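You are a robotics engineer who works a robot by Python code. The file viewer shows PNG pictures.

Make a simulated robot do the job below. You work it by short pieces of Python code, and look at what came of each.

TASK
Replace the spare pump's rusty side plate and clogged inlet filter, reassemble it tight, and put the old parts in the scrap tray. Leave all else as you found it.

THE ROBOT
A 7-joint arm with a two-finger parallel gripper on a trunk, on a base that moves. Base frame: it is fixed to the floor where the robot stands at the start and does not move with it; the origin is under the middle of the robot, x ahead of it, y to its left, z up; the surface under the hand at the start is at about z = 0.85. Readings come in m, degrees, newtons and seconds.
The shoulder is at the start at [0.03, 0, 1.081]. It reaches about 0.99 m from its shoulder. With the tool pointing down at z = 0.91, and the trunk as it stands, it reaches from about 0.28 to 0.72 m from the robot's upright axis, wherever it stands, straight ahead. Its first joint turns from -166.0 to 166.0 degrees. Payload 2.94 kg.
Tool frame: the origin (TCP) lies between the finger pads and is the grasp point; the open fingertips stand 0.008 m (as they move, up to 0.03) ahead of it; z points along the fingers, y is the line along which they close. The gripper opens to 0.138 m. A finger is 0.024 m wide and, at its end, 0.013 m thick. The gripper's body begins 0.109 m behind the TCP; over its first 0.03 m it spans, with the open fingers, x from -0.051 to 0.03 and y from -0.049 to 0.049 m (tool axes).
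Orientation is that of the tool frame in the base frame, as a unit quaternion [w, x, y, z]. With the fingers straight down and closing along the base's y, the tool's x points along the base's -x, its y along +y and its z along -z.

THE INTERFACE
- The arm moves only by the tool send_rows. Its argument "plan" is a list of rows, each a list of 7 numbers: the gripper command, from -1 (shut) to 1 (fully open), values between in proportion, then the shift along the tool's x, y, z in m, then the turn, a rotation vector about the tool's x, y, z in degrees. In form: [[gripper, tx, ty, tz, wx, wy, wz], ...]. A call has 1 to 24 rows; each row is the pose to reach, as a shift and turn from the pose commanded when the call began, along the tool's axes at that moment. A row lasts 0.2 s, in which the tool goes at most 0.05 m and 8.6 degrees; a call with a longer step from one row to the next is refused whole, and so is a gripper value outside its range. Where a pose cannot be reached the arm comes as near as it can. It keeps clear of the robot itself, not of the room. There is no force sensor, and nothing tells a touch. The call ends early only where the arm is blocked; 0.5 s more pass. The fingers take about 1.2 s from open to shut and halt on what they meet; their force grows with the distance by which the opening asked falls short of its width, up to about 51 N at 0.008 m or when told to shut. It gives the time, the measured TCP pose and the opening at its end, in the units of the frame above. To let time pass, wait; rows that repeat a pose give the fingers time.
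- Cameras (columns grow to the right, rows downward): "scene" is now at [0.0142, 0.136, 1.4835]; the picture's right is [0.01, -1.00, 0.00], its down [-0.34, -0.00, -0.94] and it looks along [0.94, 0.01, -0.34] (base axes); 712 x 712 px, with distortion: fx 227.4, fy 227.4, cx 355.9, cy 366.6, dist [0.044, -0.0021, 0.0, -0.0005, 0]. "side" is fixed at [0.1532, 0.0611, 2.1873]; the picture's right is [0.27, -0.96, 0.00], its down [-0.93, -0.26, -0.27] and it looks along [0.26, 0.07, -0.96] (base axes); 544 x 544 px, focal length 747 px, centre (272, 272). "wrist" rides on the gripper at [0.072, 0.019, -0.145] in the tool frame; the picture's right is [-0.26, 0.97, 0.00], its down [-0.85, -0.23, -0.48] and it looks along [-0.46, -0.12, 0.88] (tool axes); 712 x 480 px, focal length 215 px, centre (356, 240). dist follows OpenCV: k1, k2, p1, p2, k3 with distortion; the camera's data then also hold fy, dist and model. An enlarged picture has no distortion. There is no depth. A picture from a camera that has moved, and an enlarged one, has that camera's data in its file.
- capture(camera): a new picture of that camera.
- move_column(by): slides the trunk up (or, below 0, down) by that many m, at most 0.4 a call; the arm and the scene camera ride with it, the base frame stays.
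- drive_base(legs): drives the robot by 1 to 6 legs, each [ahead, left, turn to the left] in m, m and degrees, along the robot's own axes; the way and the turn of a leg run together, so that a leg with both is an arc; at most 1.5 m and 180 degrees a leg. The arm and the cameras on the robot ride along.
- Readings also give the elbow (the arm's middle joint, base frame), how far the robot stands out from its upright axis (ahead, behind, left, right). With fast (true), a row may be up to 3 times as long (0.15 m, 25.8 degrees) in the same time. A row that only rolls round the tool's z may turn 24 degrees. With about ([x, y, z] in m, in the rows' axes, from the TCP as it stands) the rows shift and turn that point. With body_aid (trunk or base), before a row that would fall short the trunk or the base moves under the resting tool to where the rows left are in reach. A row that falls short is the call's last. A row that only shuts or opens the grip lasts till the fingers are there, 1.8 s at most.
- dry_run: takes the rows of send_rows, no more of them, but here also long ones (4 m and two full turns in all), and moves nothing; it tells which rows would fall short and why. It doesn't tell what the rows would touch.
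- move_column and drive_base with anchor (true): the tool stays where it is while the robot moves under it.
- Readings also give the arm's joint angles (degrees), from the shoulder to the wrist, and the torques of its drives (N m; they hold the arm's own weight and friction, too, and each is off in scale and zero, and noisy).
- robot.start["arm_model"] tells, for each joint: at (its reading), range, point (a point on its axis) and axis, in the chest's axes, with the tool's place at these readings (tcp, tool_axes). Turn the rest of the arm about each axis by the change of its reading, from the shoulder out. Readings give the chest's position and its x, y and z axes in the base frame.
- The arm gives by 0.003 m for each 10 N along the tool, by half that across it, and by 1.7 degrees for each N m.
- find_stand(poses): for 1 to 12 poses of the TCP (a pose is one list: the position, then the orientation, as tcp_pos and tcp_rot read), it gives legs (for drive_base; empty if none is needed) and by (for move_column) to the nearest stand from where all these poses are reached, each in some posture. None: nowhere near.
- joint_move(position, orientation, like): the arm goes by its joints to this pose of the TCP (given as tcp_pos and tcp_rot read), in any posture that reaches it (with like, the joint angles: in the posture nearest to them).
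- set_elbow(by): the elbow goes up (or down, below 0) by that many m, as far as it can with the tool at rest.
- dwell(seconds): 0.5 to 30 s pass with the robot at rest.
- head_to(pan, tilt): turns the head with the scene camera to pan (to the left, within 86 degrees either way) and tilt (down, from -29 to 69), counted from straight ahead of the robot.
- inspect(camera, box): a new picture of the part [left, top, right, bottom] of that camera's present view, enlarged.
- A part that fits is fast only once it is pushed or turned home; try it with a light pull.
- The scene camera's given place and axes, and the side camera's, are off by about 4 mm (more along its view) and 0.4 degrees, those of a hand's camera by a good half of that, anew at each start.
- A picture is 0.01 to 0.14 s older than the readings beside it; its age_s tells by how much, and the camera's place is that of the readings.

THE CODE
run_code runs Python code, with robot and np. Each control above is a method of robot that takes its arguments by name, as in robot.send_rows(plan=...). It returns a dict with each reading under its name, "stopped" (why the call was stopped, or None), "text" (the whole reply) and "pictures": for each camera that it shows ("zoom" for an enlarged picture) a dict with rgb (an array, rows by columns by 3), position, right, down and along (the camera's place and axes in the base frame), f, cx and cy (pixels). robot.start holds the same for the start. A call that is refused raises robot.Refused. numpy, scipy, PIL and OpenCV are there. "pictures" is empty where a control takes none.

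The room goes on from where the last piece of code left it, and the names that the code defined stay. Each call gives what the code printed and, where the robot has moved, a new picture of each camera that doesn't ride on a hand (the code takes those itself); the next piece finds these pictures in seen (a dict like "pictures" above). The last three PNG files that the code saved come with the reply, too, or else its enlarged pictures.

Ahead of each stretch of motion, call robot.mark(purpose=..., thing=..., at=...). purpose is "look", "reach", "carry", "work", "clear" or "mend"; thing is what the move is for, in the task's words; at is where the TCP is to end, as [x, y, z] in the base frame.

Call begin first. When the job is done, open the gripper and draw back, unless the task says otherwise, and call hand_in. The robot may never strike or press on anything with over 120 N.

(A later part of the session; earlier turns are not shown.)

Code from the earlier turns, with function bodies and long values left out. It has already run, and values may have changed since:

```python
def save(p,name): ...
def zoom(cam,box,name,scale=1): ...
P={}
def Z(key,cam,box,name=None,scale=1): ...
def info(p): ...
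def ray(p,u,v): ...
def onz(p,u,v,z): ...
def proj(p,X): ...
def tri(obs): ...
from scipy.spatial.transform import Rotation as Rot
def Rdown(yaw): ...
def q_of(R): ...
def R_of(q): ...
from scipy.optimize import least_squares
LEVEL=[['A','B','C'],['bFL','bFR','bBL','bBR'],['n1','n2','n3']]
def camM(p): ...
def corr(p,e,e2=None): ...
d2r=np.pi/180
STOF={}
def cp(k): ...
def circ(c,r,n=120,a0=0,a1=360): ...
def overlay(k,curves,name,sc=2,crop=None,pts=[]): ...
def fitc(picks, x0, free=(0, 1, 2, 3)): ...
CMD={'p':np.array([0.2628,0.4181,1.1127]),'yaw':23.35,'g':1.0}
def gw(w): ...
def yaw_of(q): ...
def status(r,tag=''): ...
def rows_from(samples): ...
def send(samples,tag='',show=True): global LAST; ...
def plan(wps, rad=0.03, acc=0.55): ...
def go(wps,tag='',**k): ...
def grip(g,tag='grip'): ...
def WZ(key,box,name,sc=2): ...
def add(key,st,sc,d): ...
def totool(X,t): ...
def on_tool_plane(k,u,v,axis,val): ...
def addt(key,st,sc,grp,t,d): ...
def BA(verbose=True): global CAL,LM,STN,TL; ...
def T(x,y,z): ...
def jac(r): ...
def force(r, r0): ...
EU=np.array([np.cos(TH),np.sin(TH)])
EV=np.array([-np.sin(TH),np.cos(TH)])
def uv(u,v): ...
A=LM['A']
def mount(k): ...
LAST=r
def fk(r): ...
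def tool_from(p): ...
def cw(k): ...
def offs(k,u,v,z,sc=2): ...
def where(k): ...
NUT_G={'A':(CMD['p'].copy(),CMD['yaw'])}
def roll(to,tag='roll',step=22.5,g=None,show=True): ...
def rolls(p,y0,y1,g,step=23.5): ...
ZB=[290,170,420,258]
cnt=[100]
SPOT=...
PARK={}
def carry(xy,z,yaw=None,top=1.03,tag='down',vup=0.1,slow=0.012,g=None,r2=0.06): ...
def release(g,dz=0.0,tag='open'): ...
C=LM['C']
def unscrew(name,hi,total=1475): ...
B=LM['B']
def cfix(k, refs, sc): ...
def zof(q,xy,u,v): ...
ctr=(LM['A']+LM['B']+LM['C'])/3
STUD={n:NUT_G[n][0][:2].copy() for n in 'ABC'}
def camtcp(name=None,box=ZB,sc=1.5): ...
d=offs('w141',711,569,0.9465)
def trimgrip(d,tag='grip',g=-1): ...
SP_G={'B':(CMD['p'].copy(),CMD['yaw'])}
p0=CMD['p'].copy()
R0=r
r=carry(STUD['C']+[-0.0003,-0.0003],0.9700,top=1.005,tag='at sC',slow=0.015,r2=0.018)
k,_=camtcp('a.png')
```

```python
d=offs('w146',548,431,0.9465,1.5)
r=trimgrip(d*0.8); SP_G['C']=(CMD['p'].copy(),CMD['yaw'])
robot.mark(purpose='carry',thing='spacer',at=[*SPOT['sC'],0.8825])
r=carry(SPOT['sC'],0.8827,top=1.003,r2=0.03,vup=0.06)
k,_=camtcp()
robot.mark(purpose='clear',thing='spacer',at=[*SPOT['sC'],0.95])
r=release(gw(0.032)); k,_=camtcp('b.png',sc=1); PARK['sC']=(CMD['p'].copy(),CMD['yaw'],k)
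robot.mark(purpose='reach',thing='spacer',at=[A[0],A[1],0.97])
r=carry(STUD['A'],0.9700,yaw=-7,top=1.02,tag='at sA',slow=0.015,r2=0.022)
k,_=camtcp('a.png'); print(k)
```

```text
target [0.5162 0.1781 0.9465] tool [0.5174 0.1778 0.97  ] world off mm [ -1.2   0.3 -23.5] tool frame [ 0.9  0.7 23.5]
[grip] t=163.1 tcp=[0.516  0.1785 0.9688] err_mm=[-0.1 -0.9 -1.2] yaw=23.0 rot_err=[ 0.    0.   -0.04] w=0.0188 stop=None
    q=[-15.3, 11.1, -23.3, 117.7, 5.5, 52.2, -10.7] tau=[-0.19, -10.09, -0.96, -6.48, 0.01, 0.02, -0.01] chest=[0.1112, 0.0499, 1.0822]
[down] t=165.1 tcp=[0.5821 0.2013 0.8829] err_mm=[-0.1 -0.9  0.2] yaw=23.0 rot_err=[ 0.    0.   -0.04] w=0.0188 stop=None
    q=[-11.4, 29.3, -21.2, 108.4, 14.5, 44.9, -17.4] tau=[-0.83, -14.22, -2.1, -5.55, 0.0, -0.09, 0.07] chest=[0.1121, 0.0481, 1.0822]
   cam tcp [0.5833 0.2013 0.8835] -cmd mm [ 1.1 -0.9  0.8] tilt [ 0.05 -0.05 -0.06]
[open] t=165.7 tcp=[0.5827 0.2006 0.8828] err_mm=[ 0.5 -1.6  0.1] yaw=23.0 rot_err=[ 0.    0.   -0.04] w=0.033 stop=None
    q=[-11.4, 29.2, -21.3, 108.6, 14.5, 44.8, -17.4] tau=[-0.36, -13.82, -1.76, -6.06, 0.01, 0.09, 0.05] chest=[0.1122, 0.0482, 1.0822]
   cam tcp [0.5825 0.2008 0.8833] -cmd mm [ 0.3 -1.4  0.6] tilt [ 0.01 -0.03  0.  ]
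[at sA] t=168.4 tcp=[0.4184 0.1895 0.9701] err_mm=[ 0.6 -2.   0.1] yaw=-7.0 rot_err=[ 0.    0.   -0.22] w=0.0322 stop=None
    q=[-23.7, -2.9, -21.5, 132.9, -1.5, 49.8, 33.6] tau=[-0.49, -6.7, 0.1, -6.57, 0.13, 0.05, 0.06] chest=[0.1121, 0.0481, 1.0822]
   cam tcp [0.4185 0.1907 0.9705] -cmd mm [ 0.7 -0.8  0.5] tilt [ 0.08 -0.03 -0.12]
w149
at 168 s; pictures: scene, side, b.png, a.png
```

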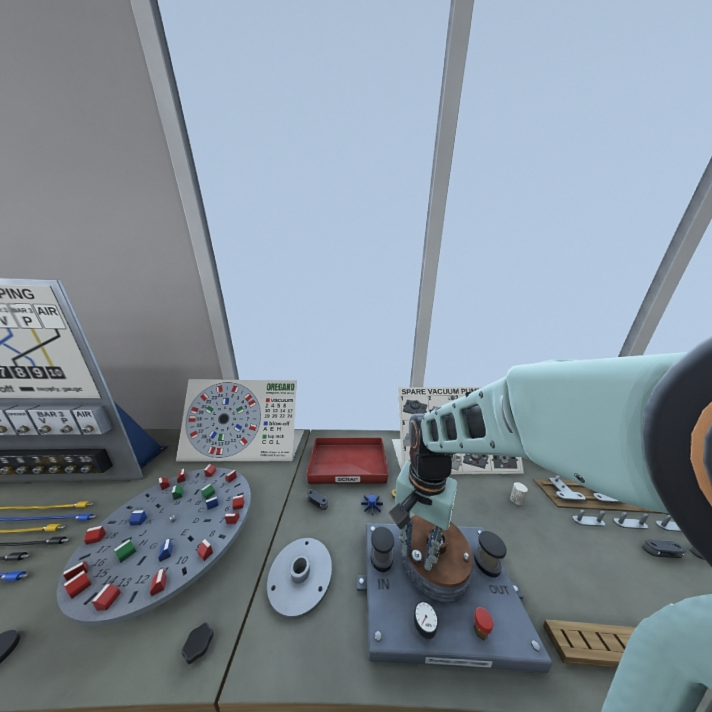

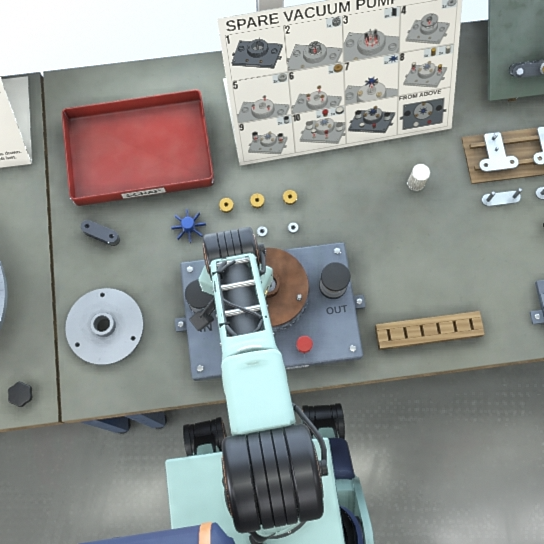

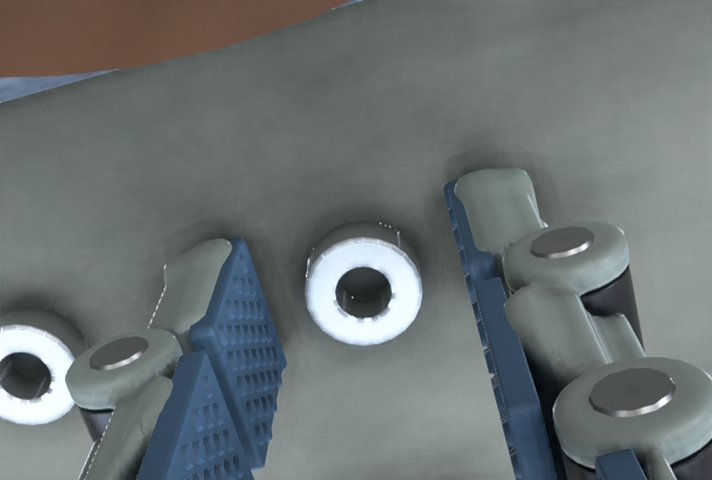

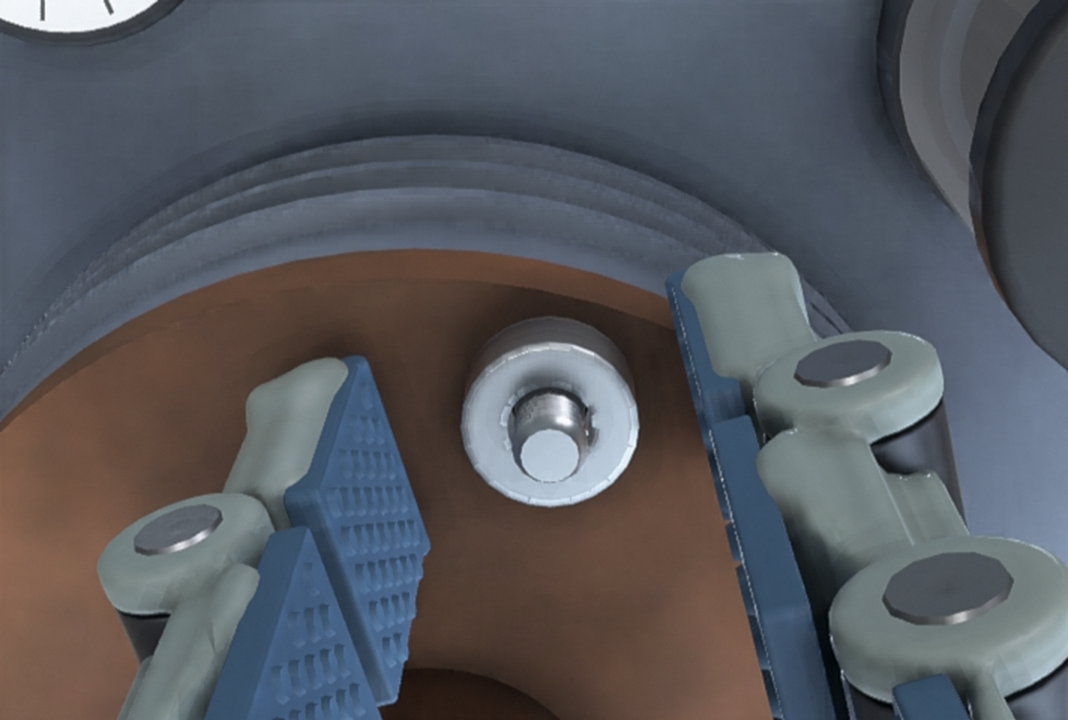

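```python
d=offs('w149',550,425,0.9465,1.5)
r=trimgrip(d*0.8); SP_G['A']=(CMD['p'].copy(),CMD['yaw'])
robot.mark(purpose='carry',thing='spacer',at=[*SPOT['sA'],0.8825])
r=carry(SPOT['sA'],0.8827,yaw=23,top=1.012,r2=0.04,vup=0.06)
k,_=camtcp()
robot.mark(purpose='clear',thing='spacer',at=[*SPOT['sA'],0.95])
r=release(gw(0.032)); k,_=camtcp(); PARK['sA']=(CMD['p'].copy(),CMD['yaw'],k)
robot.mark(purpose='reach',thing='rusty side plate',at=[ctr[0],ctr[1],0.971])
r=carry(ctr[:2]+[0.0,0.0007],0.9712,top=1.022,tag='at hub',slow=0.015,r2=0.02,g=gw(0.056))
k,_=camtcp('a.png',[220,110,490,292]); print(k); K_OLD=k
Z('c26','scene',[300,420,400,520],'b.png',1); STOF['c26']='c26'
```

```text
target [0.4173 0.1919 0.9465] tool [0.4185 0.1907 0.9705] world off mm [ -1.2   1.2 -24. ] tool frame [ 1.4  1.  24. ]
[grip] t=169.3 tcp=[0.4153 0.1921 0.9703] err_mm=[-1.5 -0.4  0.3] yaw=-7.0 rot_err=[ 0.    0.   -0.22] w=0.0187 stop=None
    q=[-23.9, -2.9, -21.3, 132.9, -1.5, 49.9, 34.0] tau=[-0.36, -5.93, 0.32, -7.07, 0.19, -0.23, 0.07] chest=[0.1121, 0.048, 1.0822]
[down] t=171.8 tcp=[0.5584 0.2572 0.8817] err_mm=[-0.5 -0.2 -1. ] yaw=23.0 rot_err=[-0.14  0.09 -0.16] w=0.0187 stop=None
    q=[-17.6, 28.9, -19.5, 108.8, 13.1, 44.5, -8.8] tau=[0.26, -13.57, -1.43, -6.05, 0.05, -0.05, -0.04] chest=[0.1117, 0.0492, 1.0804]
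   cam tcp [0.5579 0.2572 0.8814] -cmd mm [-1.  -0.2 -1.3] tilt [-0.08  0.21 -0.08]
[open] t=172.3 tcp=[0.5585 0.2573 0.8816] err_mm=[-0.4 -0.1 -1.1] yaw=23.0 rot_err=[-0.14  0.09 -0.16] w=0.0327 stop=None
    q=[-17.6, 28.9, -19.4, 108.8, 13.1, 44.5, -8.8] tau=[-0.24, -14.08, -1.77, -5.85, 0.01, 0.05, 0.02] chest=[0.1117, 0.0492, 1.0804]
   cam tcp [0.5581 0.2572 0.8813] -cmd mm [-0.8 -0.2 -1.4] tilt [-0.08  0.21 -0.09]
[at hub] t=174.7 tcp=[0.4637 0.1547 0.9693] err_mm=[ 0.3 -2.3 -1.9] yaw=23.0 rot_err=[-0.05  0.22 -0.16] w=0.0555 stop=None
    q=[-17.1, 2.3, -24.6, 127.6, 1.2, 50.5, -7.9] tau=[-0.52, -7.76, -0.13, -6.93, -0.06, 0.07, 0.06] chest=[0.1117, 0.0492, 1.0804]
   cam tcp [0.4643 0.1567 0.9696] -cmd mm [ 0.9 -0.3 -1.6] tilt [-0.01  0.27 -0.02]
w152
at 175 s; pictures: scene, side, a.png, b.png
```

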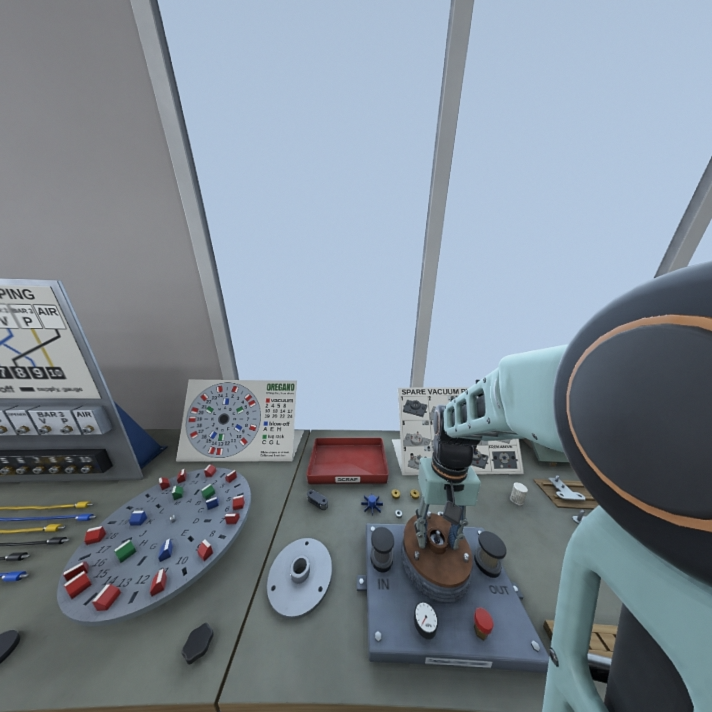

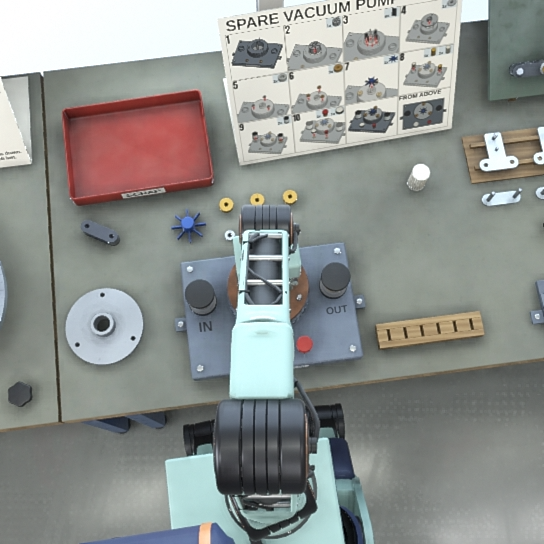

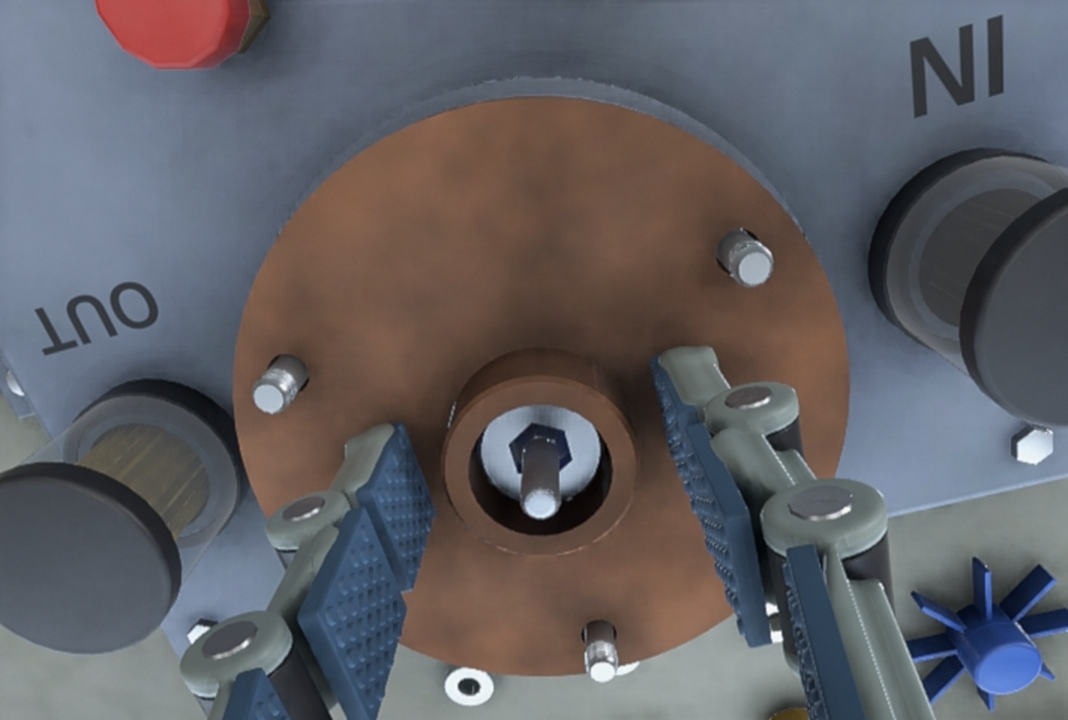

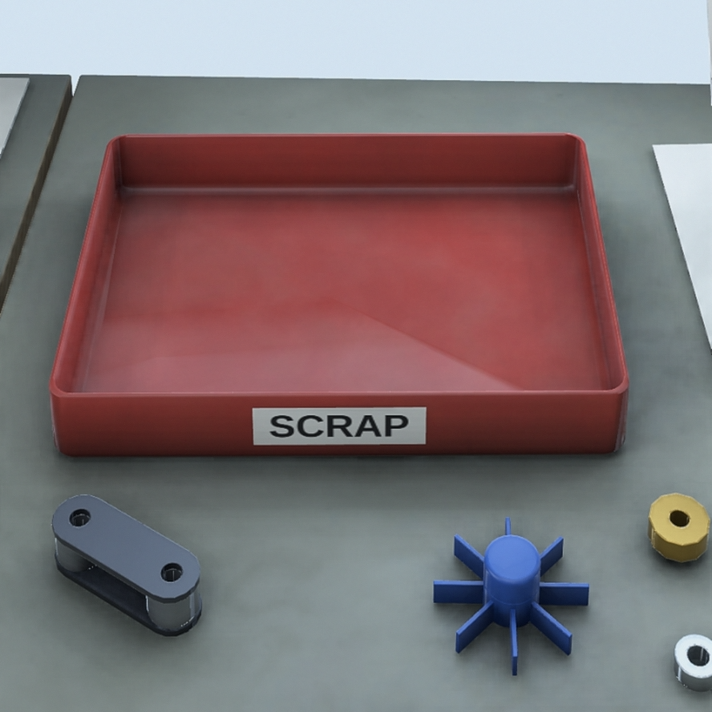

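```python
STOF['s_tray']='s'
for n,a,b in [('FL',(105,228),(112,138)),('FR',(885,115),(582,137)),('NR',(960,612),(626,389)),('NL',(147,735),(53,390))]:
    X,e=tri([(cp('s_tray'),a[0]/2,a[1]/2),(cp('c26'),*b)]); print(n,X.round(4),'u,v',(X[:2]@EU).round(3),(X[:2]@EV).round(3),e)
X,e=tri([(cp('s_tray'),140/2,290/2),(cp('c26'),124,196)]); print('floor',X.round(4),e)
X,e=tri([(cp('s_tray'),886/2,178/2),(cp('c26'),576,190)]); print('floor',X.round(4),e)
d=offs(K_OLD,541,472,0.9585,1.5)
for n,(u,v) in dict(A=(755,267),B=(267,397),C=(603,671)).items(): print(n,LM[n].round(4)); offs(K_OLD,u,v,0.9545,1.5)
offs(K_OLD,541,504,0.9715,1.5)
TR_P=uv(0.803,0.125)
p0=CMD['p']
pl=plan([dict(p=[p0[0],p0[1],1.045],v=0.1,r=0.015),dict(p=[*uv(0.62,0.04),1.03],r=0.05),dict(p=[*TR_P,0.965],r=0.015),dict(p=[*TR_P,0.91]),dict(p=[*TR_P,0.896],v=0.04)],acc=0.4)
print(len(pl),robot.dry_run(plan=rows_from(pl))['text'])
```

```text
FL [0.7082 0.634  0.8891] u,v 0.899 0.309 [0.9, 0.9]
FR [0.8187 0.3924 0.889 ] u,v 0.907 0.043 [0.4, 0.4]
NR [0.6519 0.3167 0.8888] u,v 0.724 0.038 [0.3, 0.3]
NL [0.5396 0.5567 0.8926] u,v 0.714 0.303 [0.4, 0.4]
floor [0.7051 0.6283 0.8535] [0.9, 0.9]
floor [0.8118 0.3927 0.8574] [0.8, 0.8]
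   target [0.4636 0.1571 0.9585] tool [0.4643 0.1567 0.9696] world off mm [ -0.8   0.4 -11.1] tool frame [ 0.5  0.7 11.1]
A [0.4172 0.1912 0.9614]
   target [0.4174 0.1917 0.9545] tool [0.4643 0.1567 0.9696] world off mm [-46.9  35.  -15.1] tool frame [29.4 50.5 15.3]
B [0.4562 0.0988 0.9615]
   target [0.4562 0.0996 0.9545] tool [0.4643 0.1567 0.9696] world off mm [ -8.1 -57.1 -15.1] tool frame [ 29.7 -49.4  15.1]
C [0.5168 0.1787 0.9614]
   target [0.5165 0.1795 0.9545] tool [0.4643 0.1567 0.9696] world off mm [ 52.1  22.8 -15.1] tool frame [-57.    0.6  14.8]
   target [0.4643 0.1572 0.9715] tool [0.4643 0.1567 0.9696] world off mm [-0.   0.5  1.9] tool frame [-0.2  0.5 -1.9]
16 every row is in reach
at 175 s; pictures: scene, side
```

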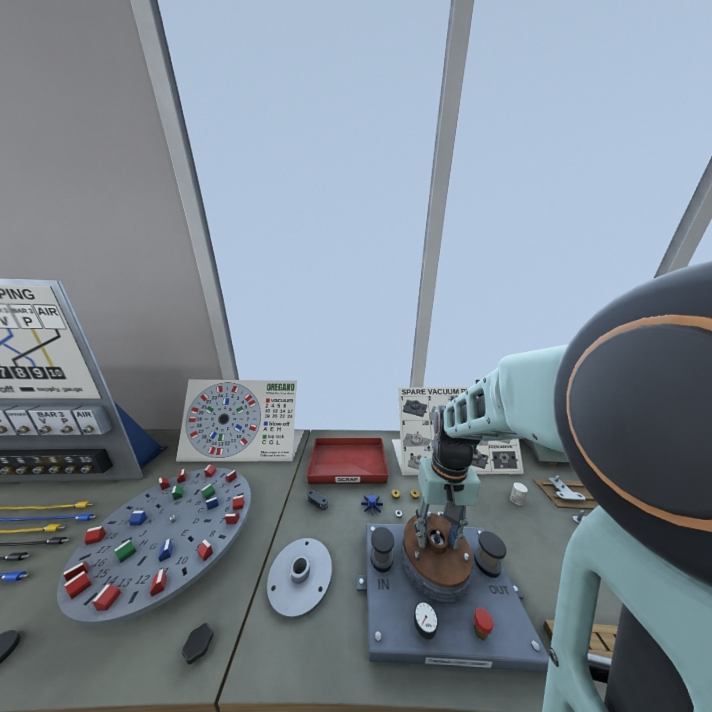

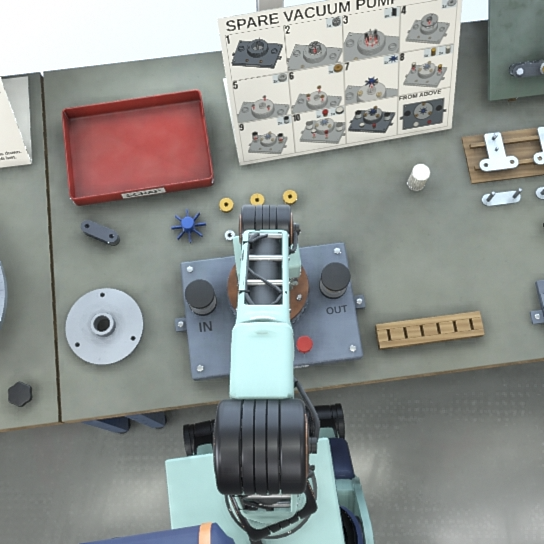

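```python
R0=LAST
r=trimgrip(np.array([-0.0005,0.0005,0])); PL_G=(CMD['p'].copy(),CMD['yaw']); force(r,R0)
k,_=camtcp(None,[220,110,490,292]); K_OLD2=k
robot.mark(purpose='carry',thing='rusty side plate',at=[*uv(0.811,0.128),0.896])
p0=CMD['p'].copy()
r=go([dict(p=p0+[0,0,0.009],v=0.04)],'lift'); force(r,R0)
k,_=camtcp('a.png',[220,110,490,292],1)
```

```text
[grip] t=176.3 tcp=[0.4619 0.1554 0.97  ] err_mm=[-1.  -2.1 -1.2] yaw=23.0 rot_err=[ 0.16 -0.2  -0.04] w=0.0417 stop=None
    q=[-17.2, 1.9, -24.4, 128.0, 1.0, 50.0, -7.6] tau=[-0.77, -7.11, 0.03, -6.44, -0.2, 0.09, 0.22] chest=[0.1117, 0.0492, 1.0804]
    F [-0.2  0.4 -1.6] M [-0.35 -0.09 -0.15]
   cam tcp [0.4626 0.1573 0.9699] -cmd mm [-0.3 -0.1 -1.3] tilt [-0.01 -0.19 -0.07]
[lift] t=177.2 tcp=[0.4622 0.1567 0.98  ] err_mm=[-0.7 -0.8 -0.2] yaw=23.0 rot_err=[ 0.05 -0.22 -0.04] w=0.0417 stop=None
    q=[-17.3, 0.9, -24.3, 127.3, 0.4, 51.8, -7.0] tau=[-0.44, -8.49, -0.14, -7.77, -0.07, 0.11, 0.05] chest=[0.112, 0.0493, 1.0804]
    F [ 0.1 -0.1  2.8] M [-0.    0.06  0.01]
   cam tcp [0.4632 0.1566 0.9801] -cmd mm [ 0.3 -0.9 -0.1] tilt [-0.05 -0.19  0.02]
at 177 s; pictures: scene, side, a.png
```

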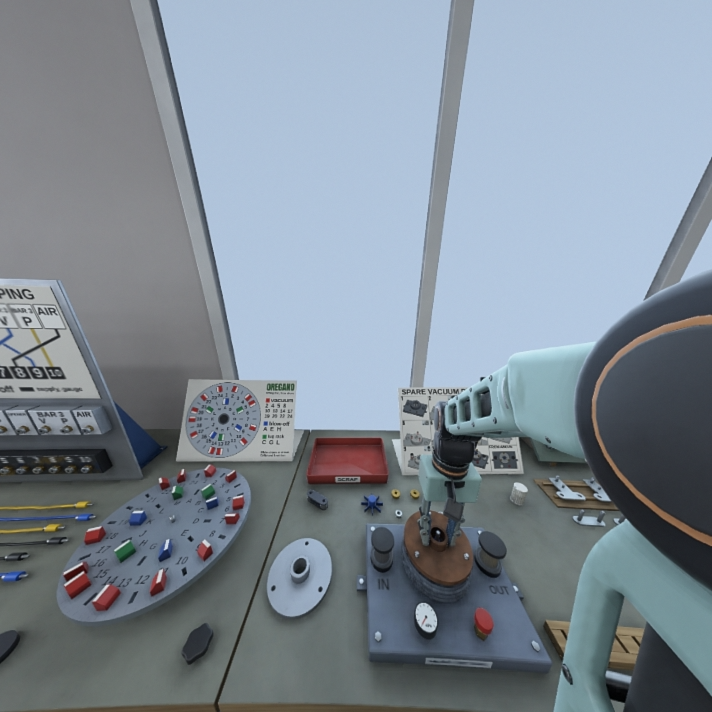

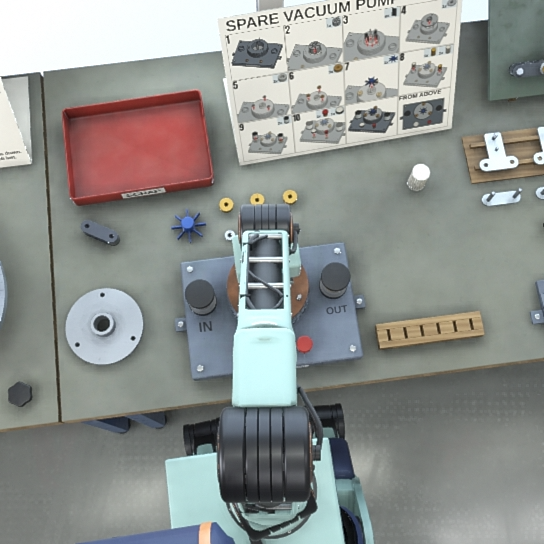

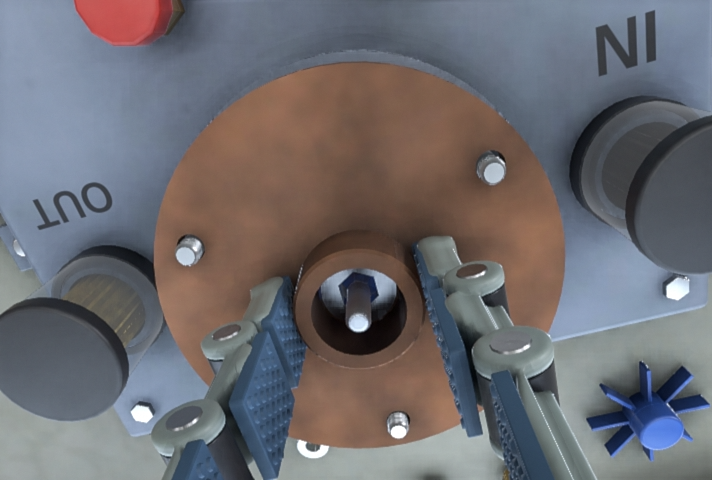

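```python
TR_P=uv(0.811,0.128); p0=CMD['p'].copy()
pl=plan([dict(p=[p0[0],p0[1],1.0],v=0.06,r=0.003),dict(p=[p0[0],p0[1],1.048],v=0.15,r=0.02),dict(p=[*uv(0.64,0.05),1.035],r=0.05),dict(p=[*TR_P,0.968],r=0.02),dict(p=[*TR_P,0.912],v=0.15,r=0.004),dict(p=[*TR_P,0.8965],v=0.04)],acc=0.4)
t=robot.dry_run(plan=rows_from(pl))['text']; print(len(pl),t)
if 'every row' in t:
    r=send(pl,'in tray'); k,_=camtcp('a.png',[150,60,560,336],1)
```

```text
16 every row is in reach
[in tray] t=180.6 tcp=[0.6989 0.4324 0.8959] err_mm=[ 1.4 -0.7 -0.6] yaw=23.0 rot_err=[ 0.05 -0.22 -0.04] w=0.0417 stop=None
    q=[-16.8, 59.4, -15.9, 48.4, 14.1, 73.5, 4.8] tau=[-0.75, -23.23, -2.08, -8.48, 0.0, 0.12, 0.09] chest=[0.1118, 0.049, 1.0811]
   cam tcp [0.6984 0.4321 0.898 ] -cmd mm [ 0.9 -1.   1.5] tilt [-0.06 -0.05 -0.  ]
at 181 s; pictures: scene, side, a.png
```

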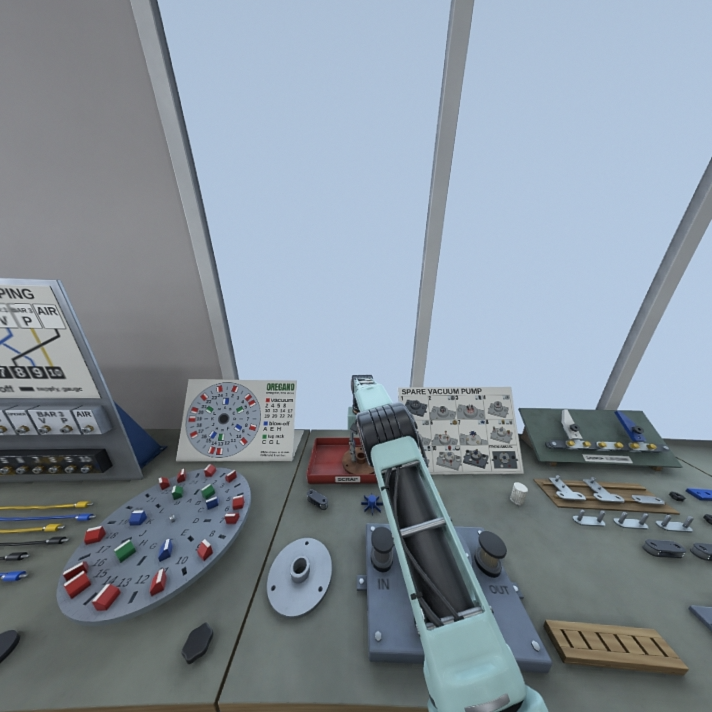

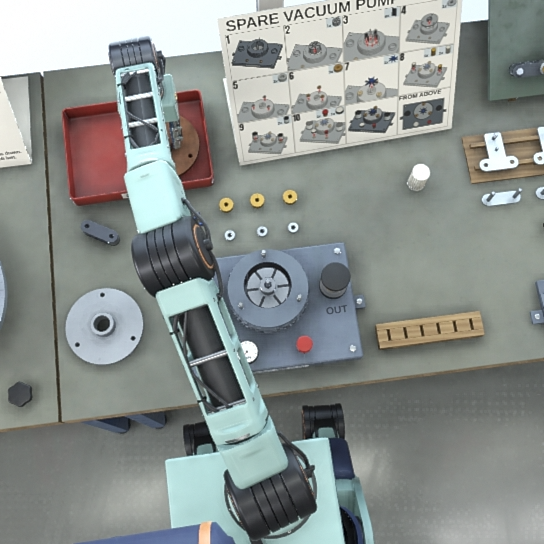

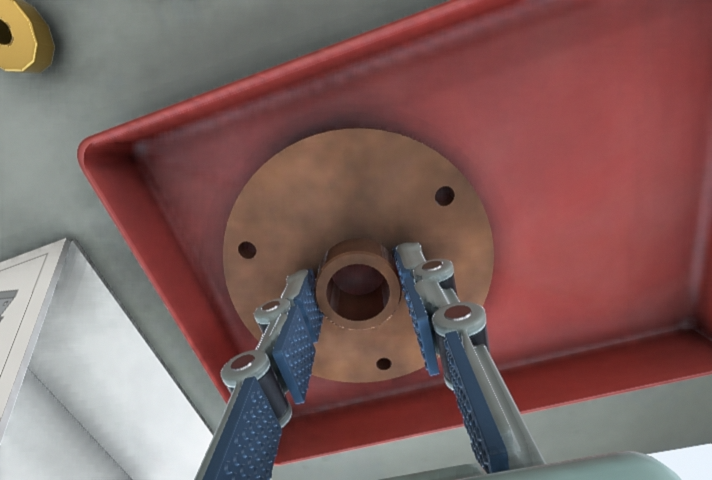

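```python
R0=LAST
r=release(gw(0.056),-0.002); force(r,R0); k,_=camtcp()
robot.mark(purpose='reach',thing='new side plate',at=[0.3327,0.4281,0.892])
nc=(LM['n1']+LM['n2']+LM['n3'])/3
r=carry(nc[:2]+[0.0003,0.0007],0.8925,yaw=22.4,top=0.965,tag='at new hub',slow=0.015,r2=0.04)
k,_=camtcp('a.png',[220,110,490,292]); K_NEW=k
Z('s27','side',[215,230,325,340],'b.png',1.5)
Z('c27','scene',[395,500,485,590],'c.png',1.3)
```

```text
[open] t=181.2 tcp=[0.6983 0.4318 0.8955] err_mm=[ 0.8 -1.3  1. ] yaw=23.0 rot_err=[ 0.05 -0.22 -0.04] w=0.0561 stop=None
    q=[-16.8, 59.6, -15.9, 48.4, 14.1, 73.3, 4.8] tau=[-0.44, -22.04, -1.72, -7.09, 0.06, -0.08, -0.01] chest=[0.1116, 0.0489, 1.0811]
    F [-0.  -0.5 -2.9] M [ 0.28 -0.09  0.1 ]
   cam tcp [0.6985 0.4329 0.8963] -cmd mm [ 1.  -0.2  1.8] tilt [ 0.08 -0.2  -0.  ]
[at new hub] t=184.5 tcp=[0.3337 0.4291 0.8917] err_mm=[ 0.7  0.4 -0.8] yaw=22.4 rot_err=[0.   0.   0.09] w=0.0561 stop=None
    q=[-52.5, 21.6, -15.8, 118.0, 8.7, 41.4, 32.0] tau=[0.15, -12.55, -0.67, -5.42, 0.09, -0.1, -0.05] chest=[0.1116, 0.0488, 1.0815]
   cam tcp [0.3333 0.43   0.8928] -cmd mm [0.3 1.2 0.3] tilt [0.17 0.09 0.07]
at 184 s; pictures: scene, side, a.png, b.png, c.png
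```

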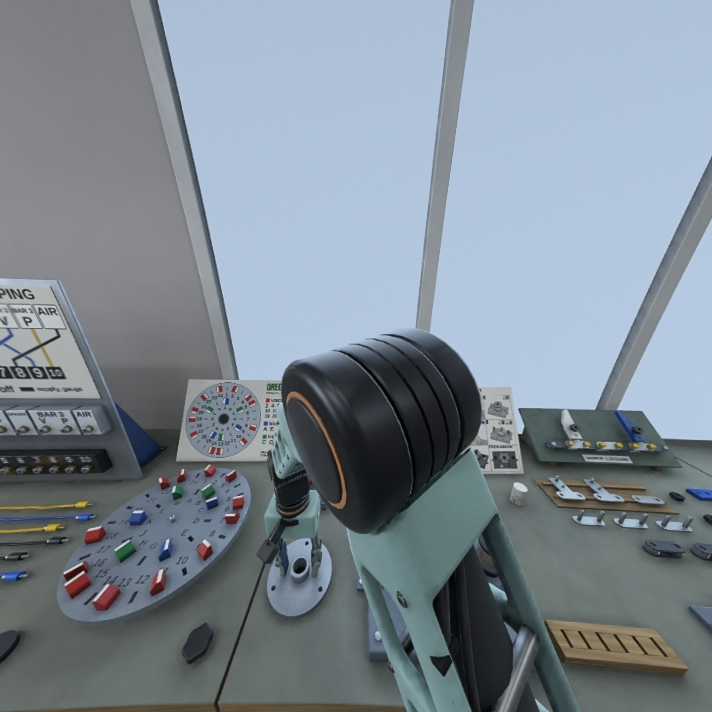

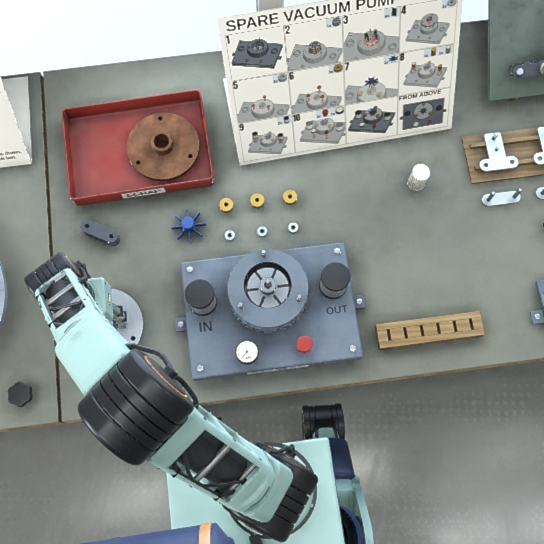

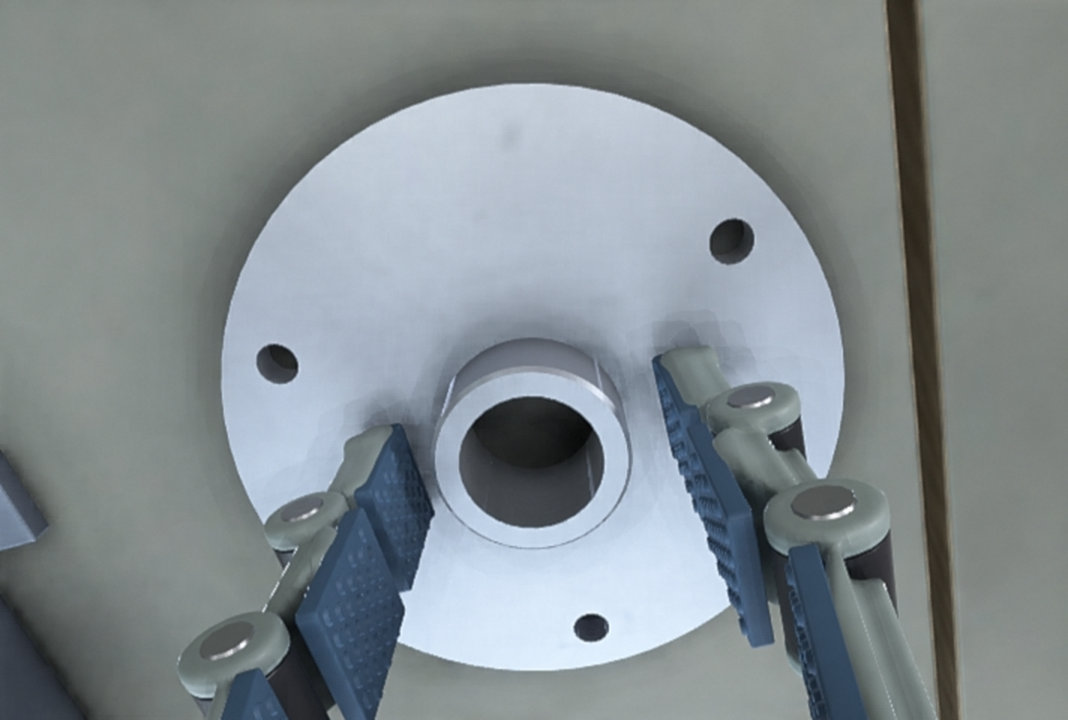

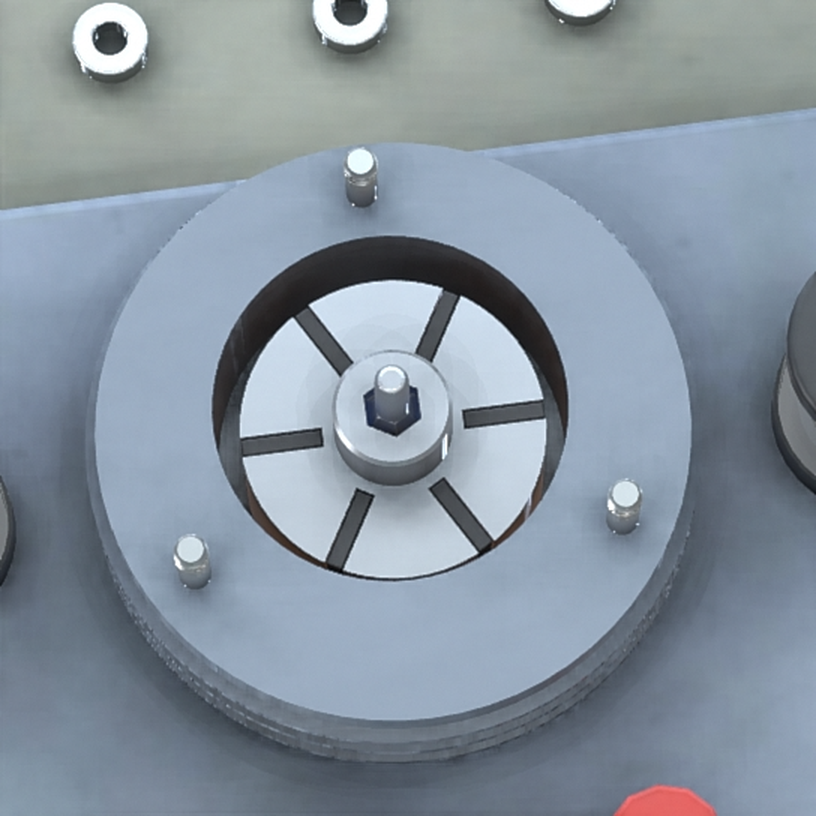

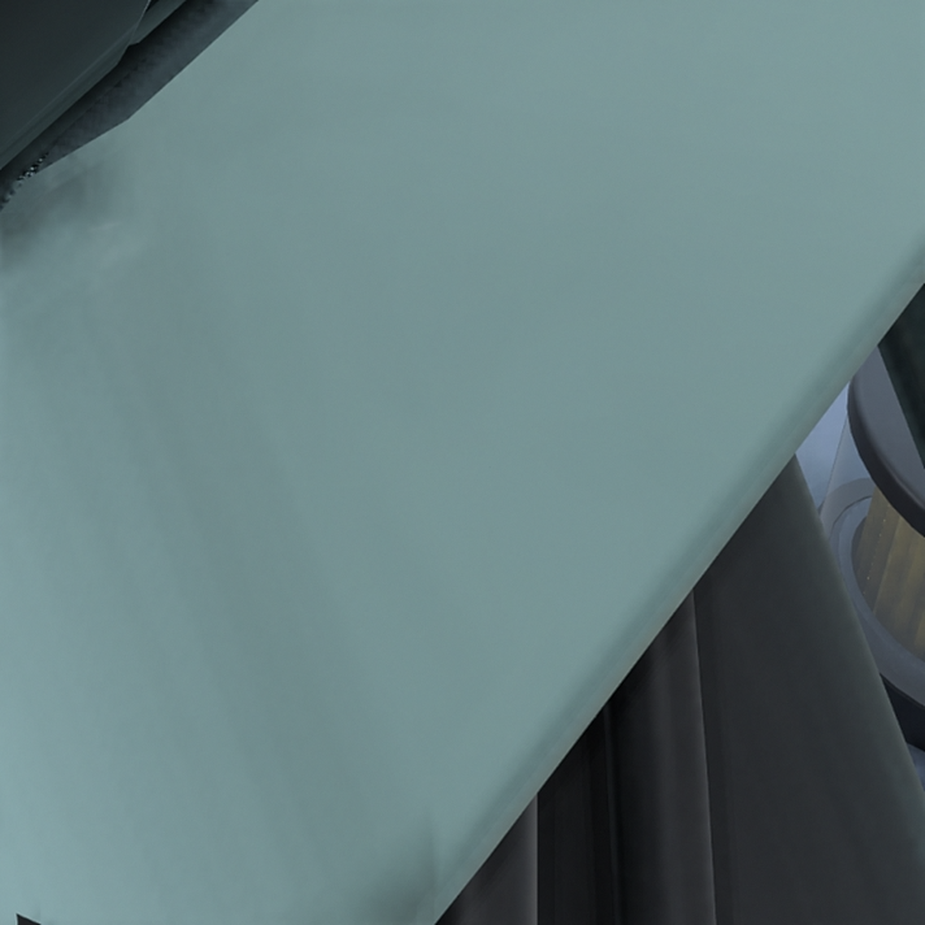

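```python
d=offs(K_NEW,532,461,0.880,1.5)
r=trimgrip(d*0.8)
PB=[220,110,490,292]
k,_=camtcp(None,PB); K_NEW2=k
robot.mark(purpose='carry',thing='new side plate',at=[ctr[0],ctr[1],0.971])
p0=CMD['p'].copy(); tg=PL_G[0][:2]+[0.0005,-0.0003]
r=go([dict(p=p0+[0,0,0.015],v=0.08,r=0.003),dict(p=[p0[0],p0[1],1.045],v=0.2,r=0.05),dict(p=[*tg,1.04],yaw=23,r=0.012),dict(p=[*tg,1.018],v=0.07)],'over studs',acc=0.4)
k,_=camtcp('a.png',[150,20,560,296],2); K_H=k; print(k)
```

```text
target [0.3311 0.4284 0.88  ] tool [0.3333 0.43   0.8928] world off mm [ -2.2  -1.6 -12.8] tool frame [ 2.6 -0.7 12.8]
[grip] t=185.7 tcp=[0.3317 0.4295 0.8921] err_mm=[ 0.4  2.1 -0.4] yaw=22.4 rot_err=[ 0.02 -0.11  0.09] w=0.0421 stop=None
    q=[-52.7, 21.3, -15.7, 118.5, 8.6, 41.2, 32.3] tau=[-0.56, -11.99, -1.18, -5.82, 0.0, 0.06, -0.11] chest=[0.1116, 0.0489, 1.0814]
   cam tcp [0.3315 0.428  0.8924] -cmd mm [ 0.3  0.6 -0.1] tilt [ 0.08 -0.06  0.11]
[over studs] t=188.8 tcp=[0.4632 0.1581 1.0165] err_mm=[-0.2  0.9 -1.5] yaw=23.0 rot_err=[-0.11 -0.02 -0.04] w=0.0421 stop=None
    q=[-30.9, -2.4, -36.5, 123.4, -1.8, 58.5, -4.5] tau=[0.09, -6.29, -0.24, -8.13, 0.13, -0.15, -0.04] chest=[0.1118, 0.0489, 1.0814]
   cam tcp [0.4642 0.1584 1.0172] -cmd mm [ 0.8  1.3 -0.8] tilt [-0.01 -0.02  0.11]
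w159
at 189 s; pictures: scene, side, a.png
```

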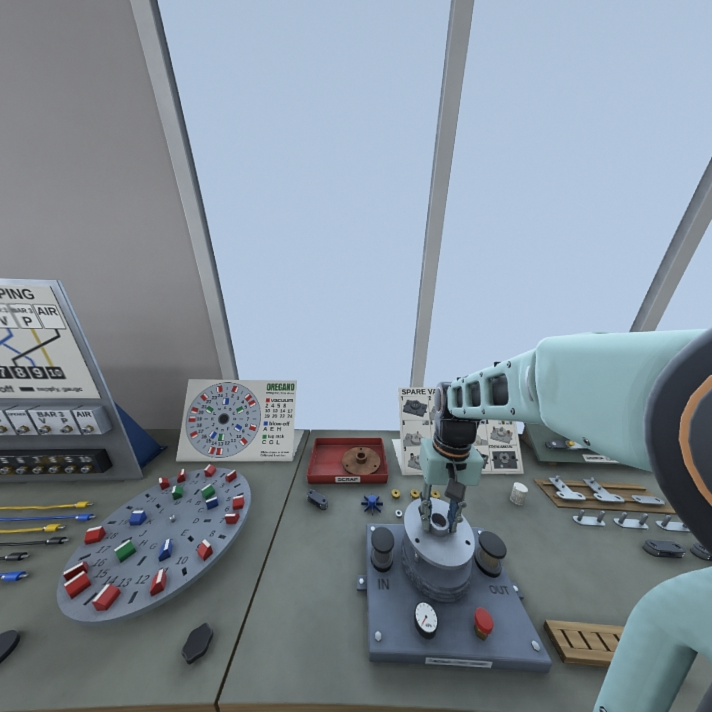

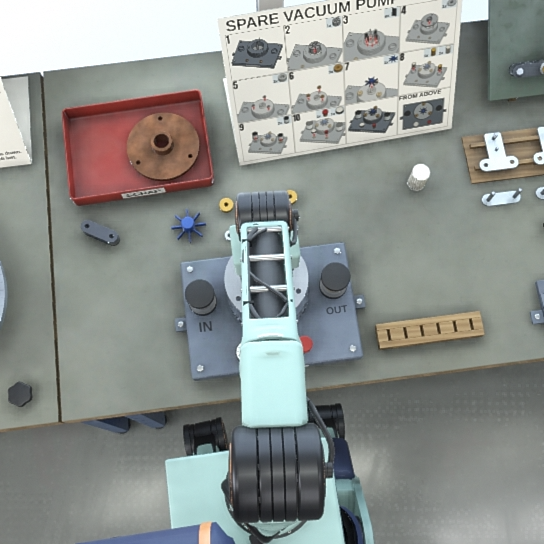

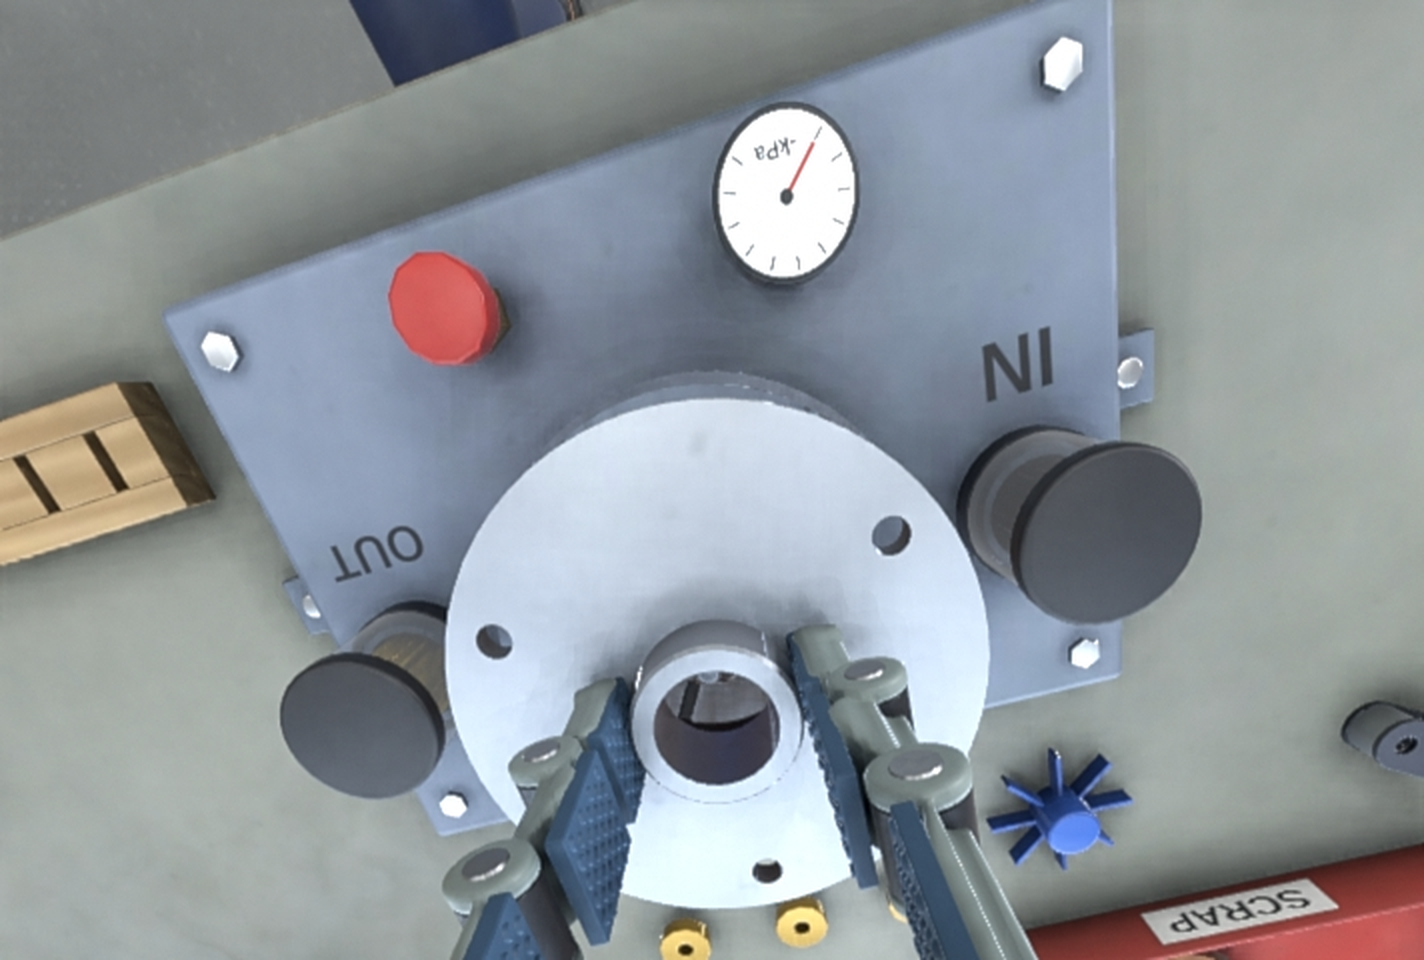

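```python
add(K_H,K_H,2,dict(G=(786.5,197),bFL=(1063.5,63),bFR=(219.5,351.5),bBL=(1086,654.5),bBR=(453,805),tL=(1131,372)))
add(K_OLD,K_OLD,1.5,dict(sA=(755,267),sB=(267,397),sC=(603,671),S=(541,504),bBL=(1036,446)))
add('s27','s',1.5,dict(sA=(191,550),sB=(626,495),sC=(360,161),S=(392,380)))
add('c24','c24',1.5,dict(sA=(263,631),sC=(414,174),S=(513,399)))
LEVEL.append(['sA','sB','sC']); SIGST=np.array([.0007]*3+[.07*d2r]*3)
import io,contextlib
with contextlib.redirect_stdout(io.StringIO()) as f_: BA()
print('\n'.join(l for l in f_.getvalue().split('\n') if not l.startswith(('  tool','b','n','t'))))
def plate_pose(k,sc,holes,hub):
    q=cp(k); rays=[ray(q,u/sc,v/sc) for u,v in holes+[hub]]
    ang=np.radians([142.87,262.87,22.87])
    def model(x):
        L=np.array([[0.058*np.cos(a),0.058*np.sin(a),0] for a in ang]+[[0,0,0.02]]); return Rot.from_rotvec(x[3:]).apply(L)+x[:3]
    def f(x): return np.concatenate([(proj(q,model(x))-np.array(holes+[hub])/sc).ravel()/0.4,x[3:5]/(0.3*d2r)])
    s=least_squares(f,[*ctr[:2],0.985,0,0,0],x_scale=1e-3); print('plate',s.x[:3].round(4),(s.x[3:]/d2r).round(2),s.fun.round(1)); return s.x,model(s.x)
x,Hs=plate_pose(K_H,2,[(891,535.5),(494,642),(766.5,870.5)],(716,728.5))
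St=np.array([LM[n] for n in ['sA','sB','sC']]); print('stud - hole mm',((St-Hs[:3])*1e3).round(1).tolist())
```

```text
cost 30.112252238821902 184 {'o43': array([0.0119, 0.0224, 0.0293])}
s [-0.2 -1.7 -1.6] [-0.17 -0.04  0.15]
c [1.3 4.  1.9] [-0.08  0.01 -0.3 ]
w [ 1.2 -0.9 -4.9] [-0.08 -0.23 -0.02]
w159 [ 0.2 -0.1  0.6] [-0.01 -0.02  0.03]
w2 [-0.3 -0.2 -0.4] [ 0.04 -0.01  0.01]
w6 [ 0.4 -0.8  0.2] [0.01 0.02 0.01]
w8 [-0.2  0.5 -0.5] [-0.02 -0.    0.01]
A [0.4173 0.1912 0.9614] [0.7 0.3 2.9]
B [0.4564 0.0989 0.9615] [0.7 0.4 2.9]
C [0.5169 0.1788 0.9615] [0.7 0.3 2.9]
F [0.4638 0.1565 0.9849] [0.7 0.3 2.9]
G [0.3475 0.1614 0.9169] [0.7 0.4 2.9]
S [0.464  0.1565 0.9711] [0.7 0.3 2.9]
sA [0.4173 0.1913 0.9536] [0.7 0.3 2.9]
sB [0.4562 0.0986 0.9536] [0.7 0.4 2.9]
sC [0.5169 0.1789 0.9536] [0.8 0.4 2.9]

plate [0.4646 0.1586 0.9852] [-0.05 -0.14 -0.08] [-0.5 -0.2  0.1 -1.   0.5 -0.2  0.1  1.2 -0.2 -0.5]
stud - hole mm [[-1.1, -2.3, -31.4], [-1.1, -2.4, -31.6], [-1.1, -2.2, -31.7]]
at 189 s; pictures: none, as the robot has not moved
```

```python
p0=CMD['p'].copy(); tg=p0[:2]+[-0.0011,-0.0021]
r=go([dict(p=[*tg,1.010],v=0.05,r=0.003),dict(p=[*tg,0.9985],v=0.05)],'over studs')
k,_=camtcp('a.png',[150,20,560,296],2); K_H2=k; print(k)
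```

```text
[over studs] t=189.7 tcp=[0.4616 0.1553 0.9968] err_mm=[-0.7  0.2 -1.7] yaw=23.0 rot_err=[ 0.    0.   -0.04] w=0.0421 stop=None
    q=[-30.3, -1.0, -36.9, 125.7, -0.7, 55.0, -6.0] tau=[-0.23, -7.42, 0.13, -8.04, -0.07, 0.0, 0.06] chest=[0.1119, 0.0491, 1.0814]
   cam tcp [0.4626 0.1559 0.9973] -cmd mm [ 0.3  0.9 -1.2] tilt [ 0.05  0.02 -0.1 ]
w160
at 190 s; pictures: scene, side, a.png
```

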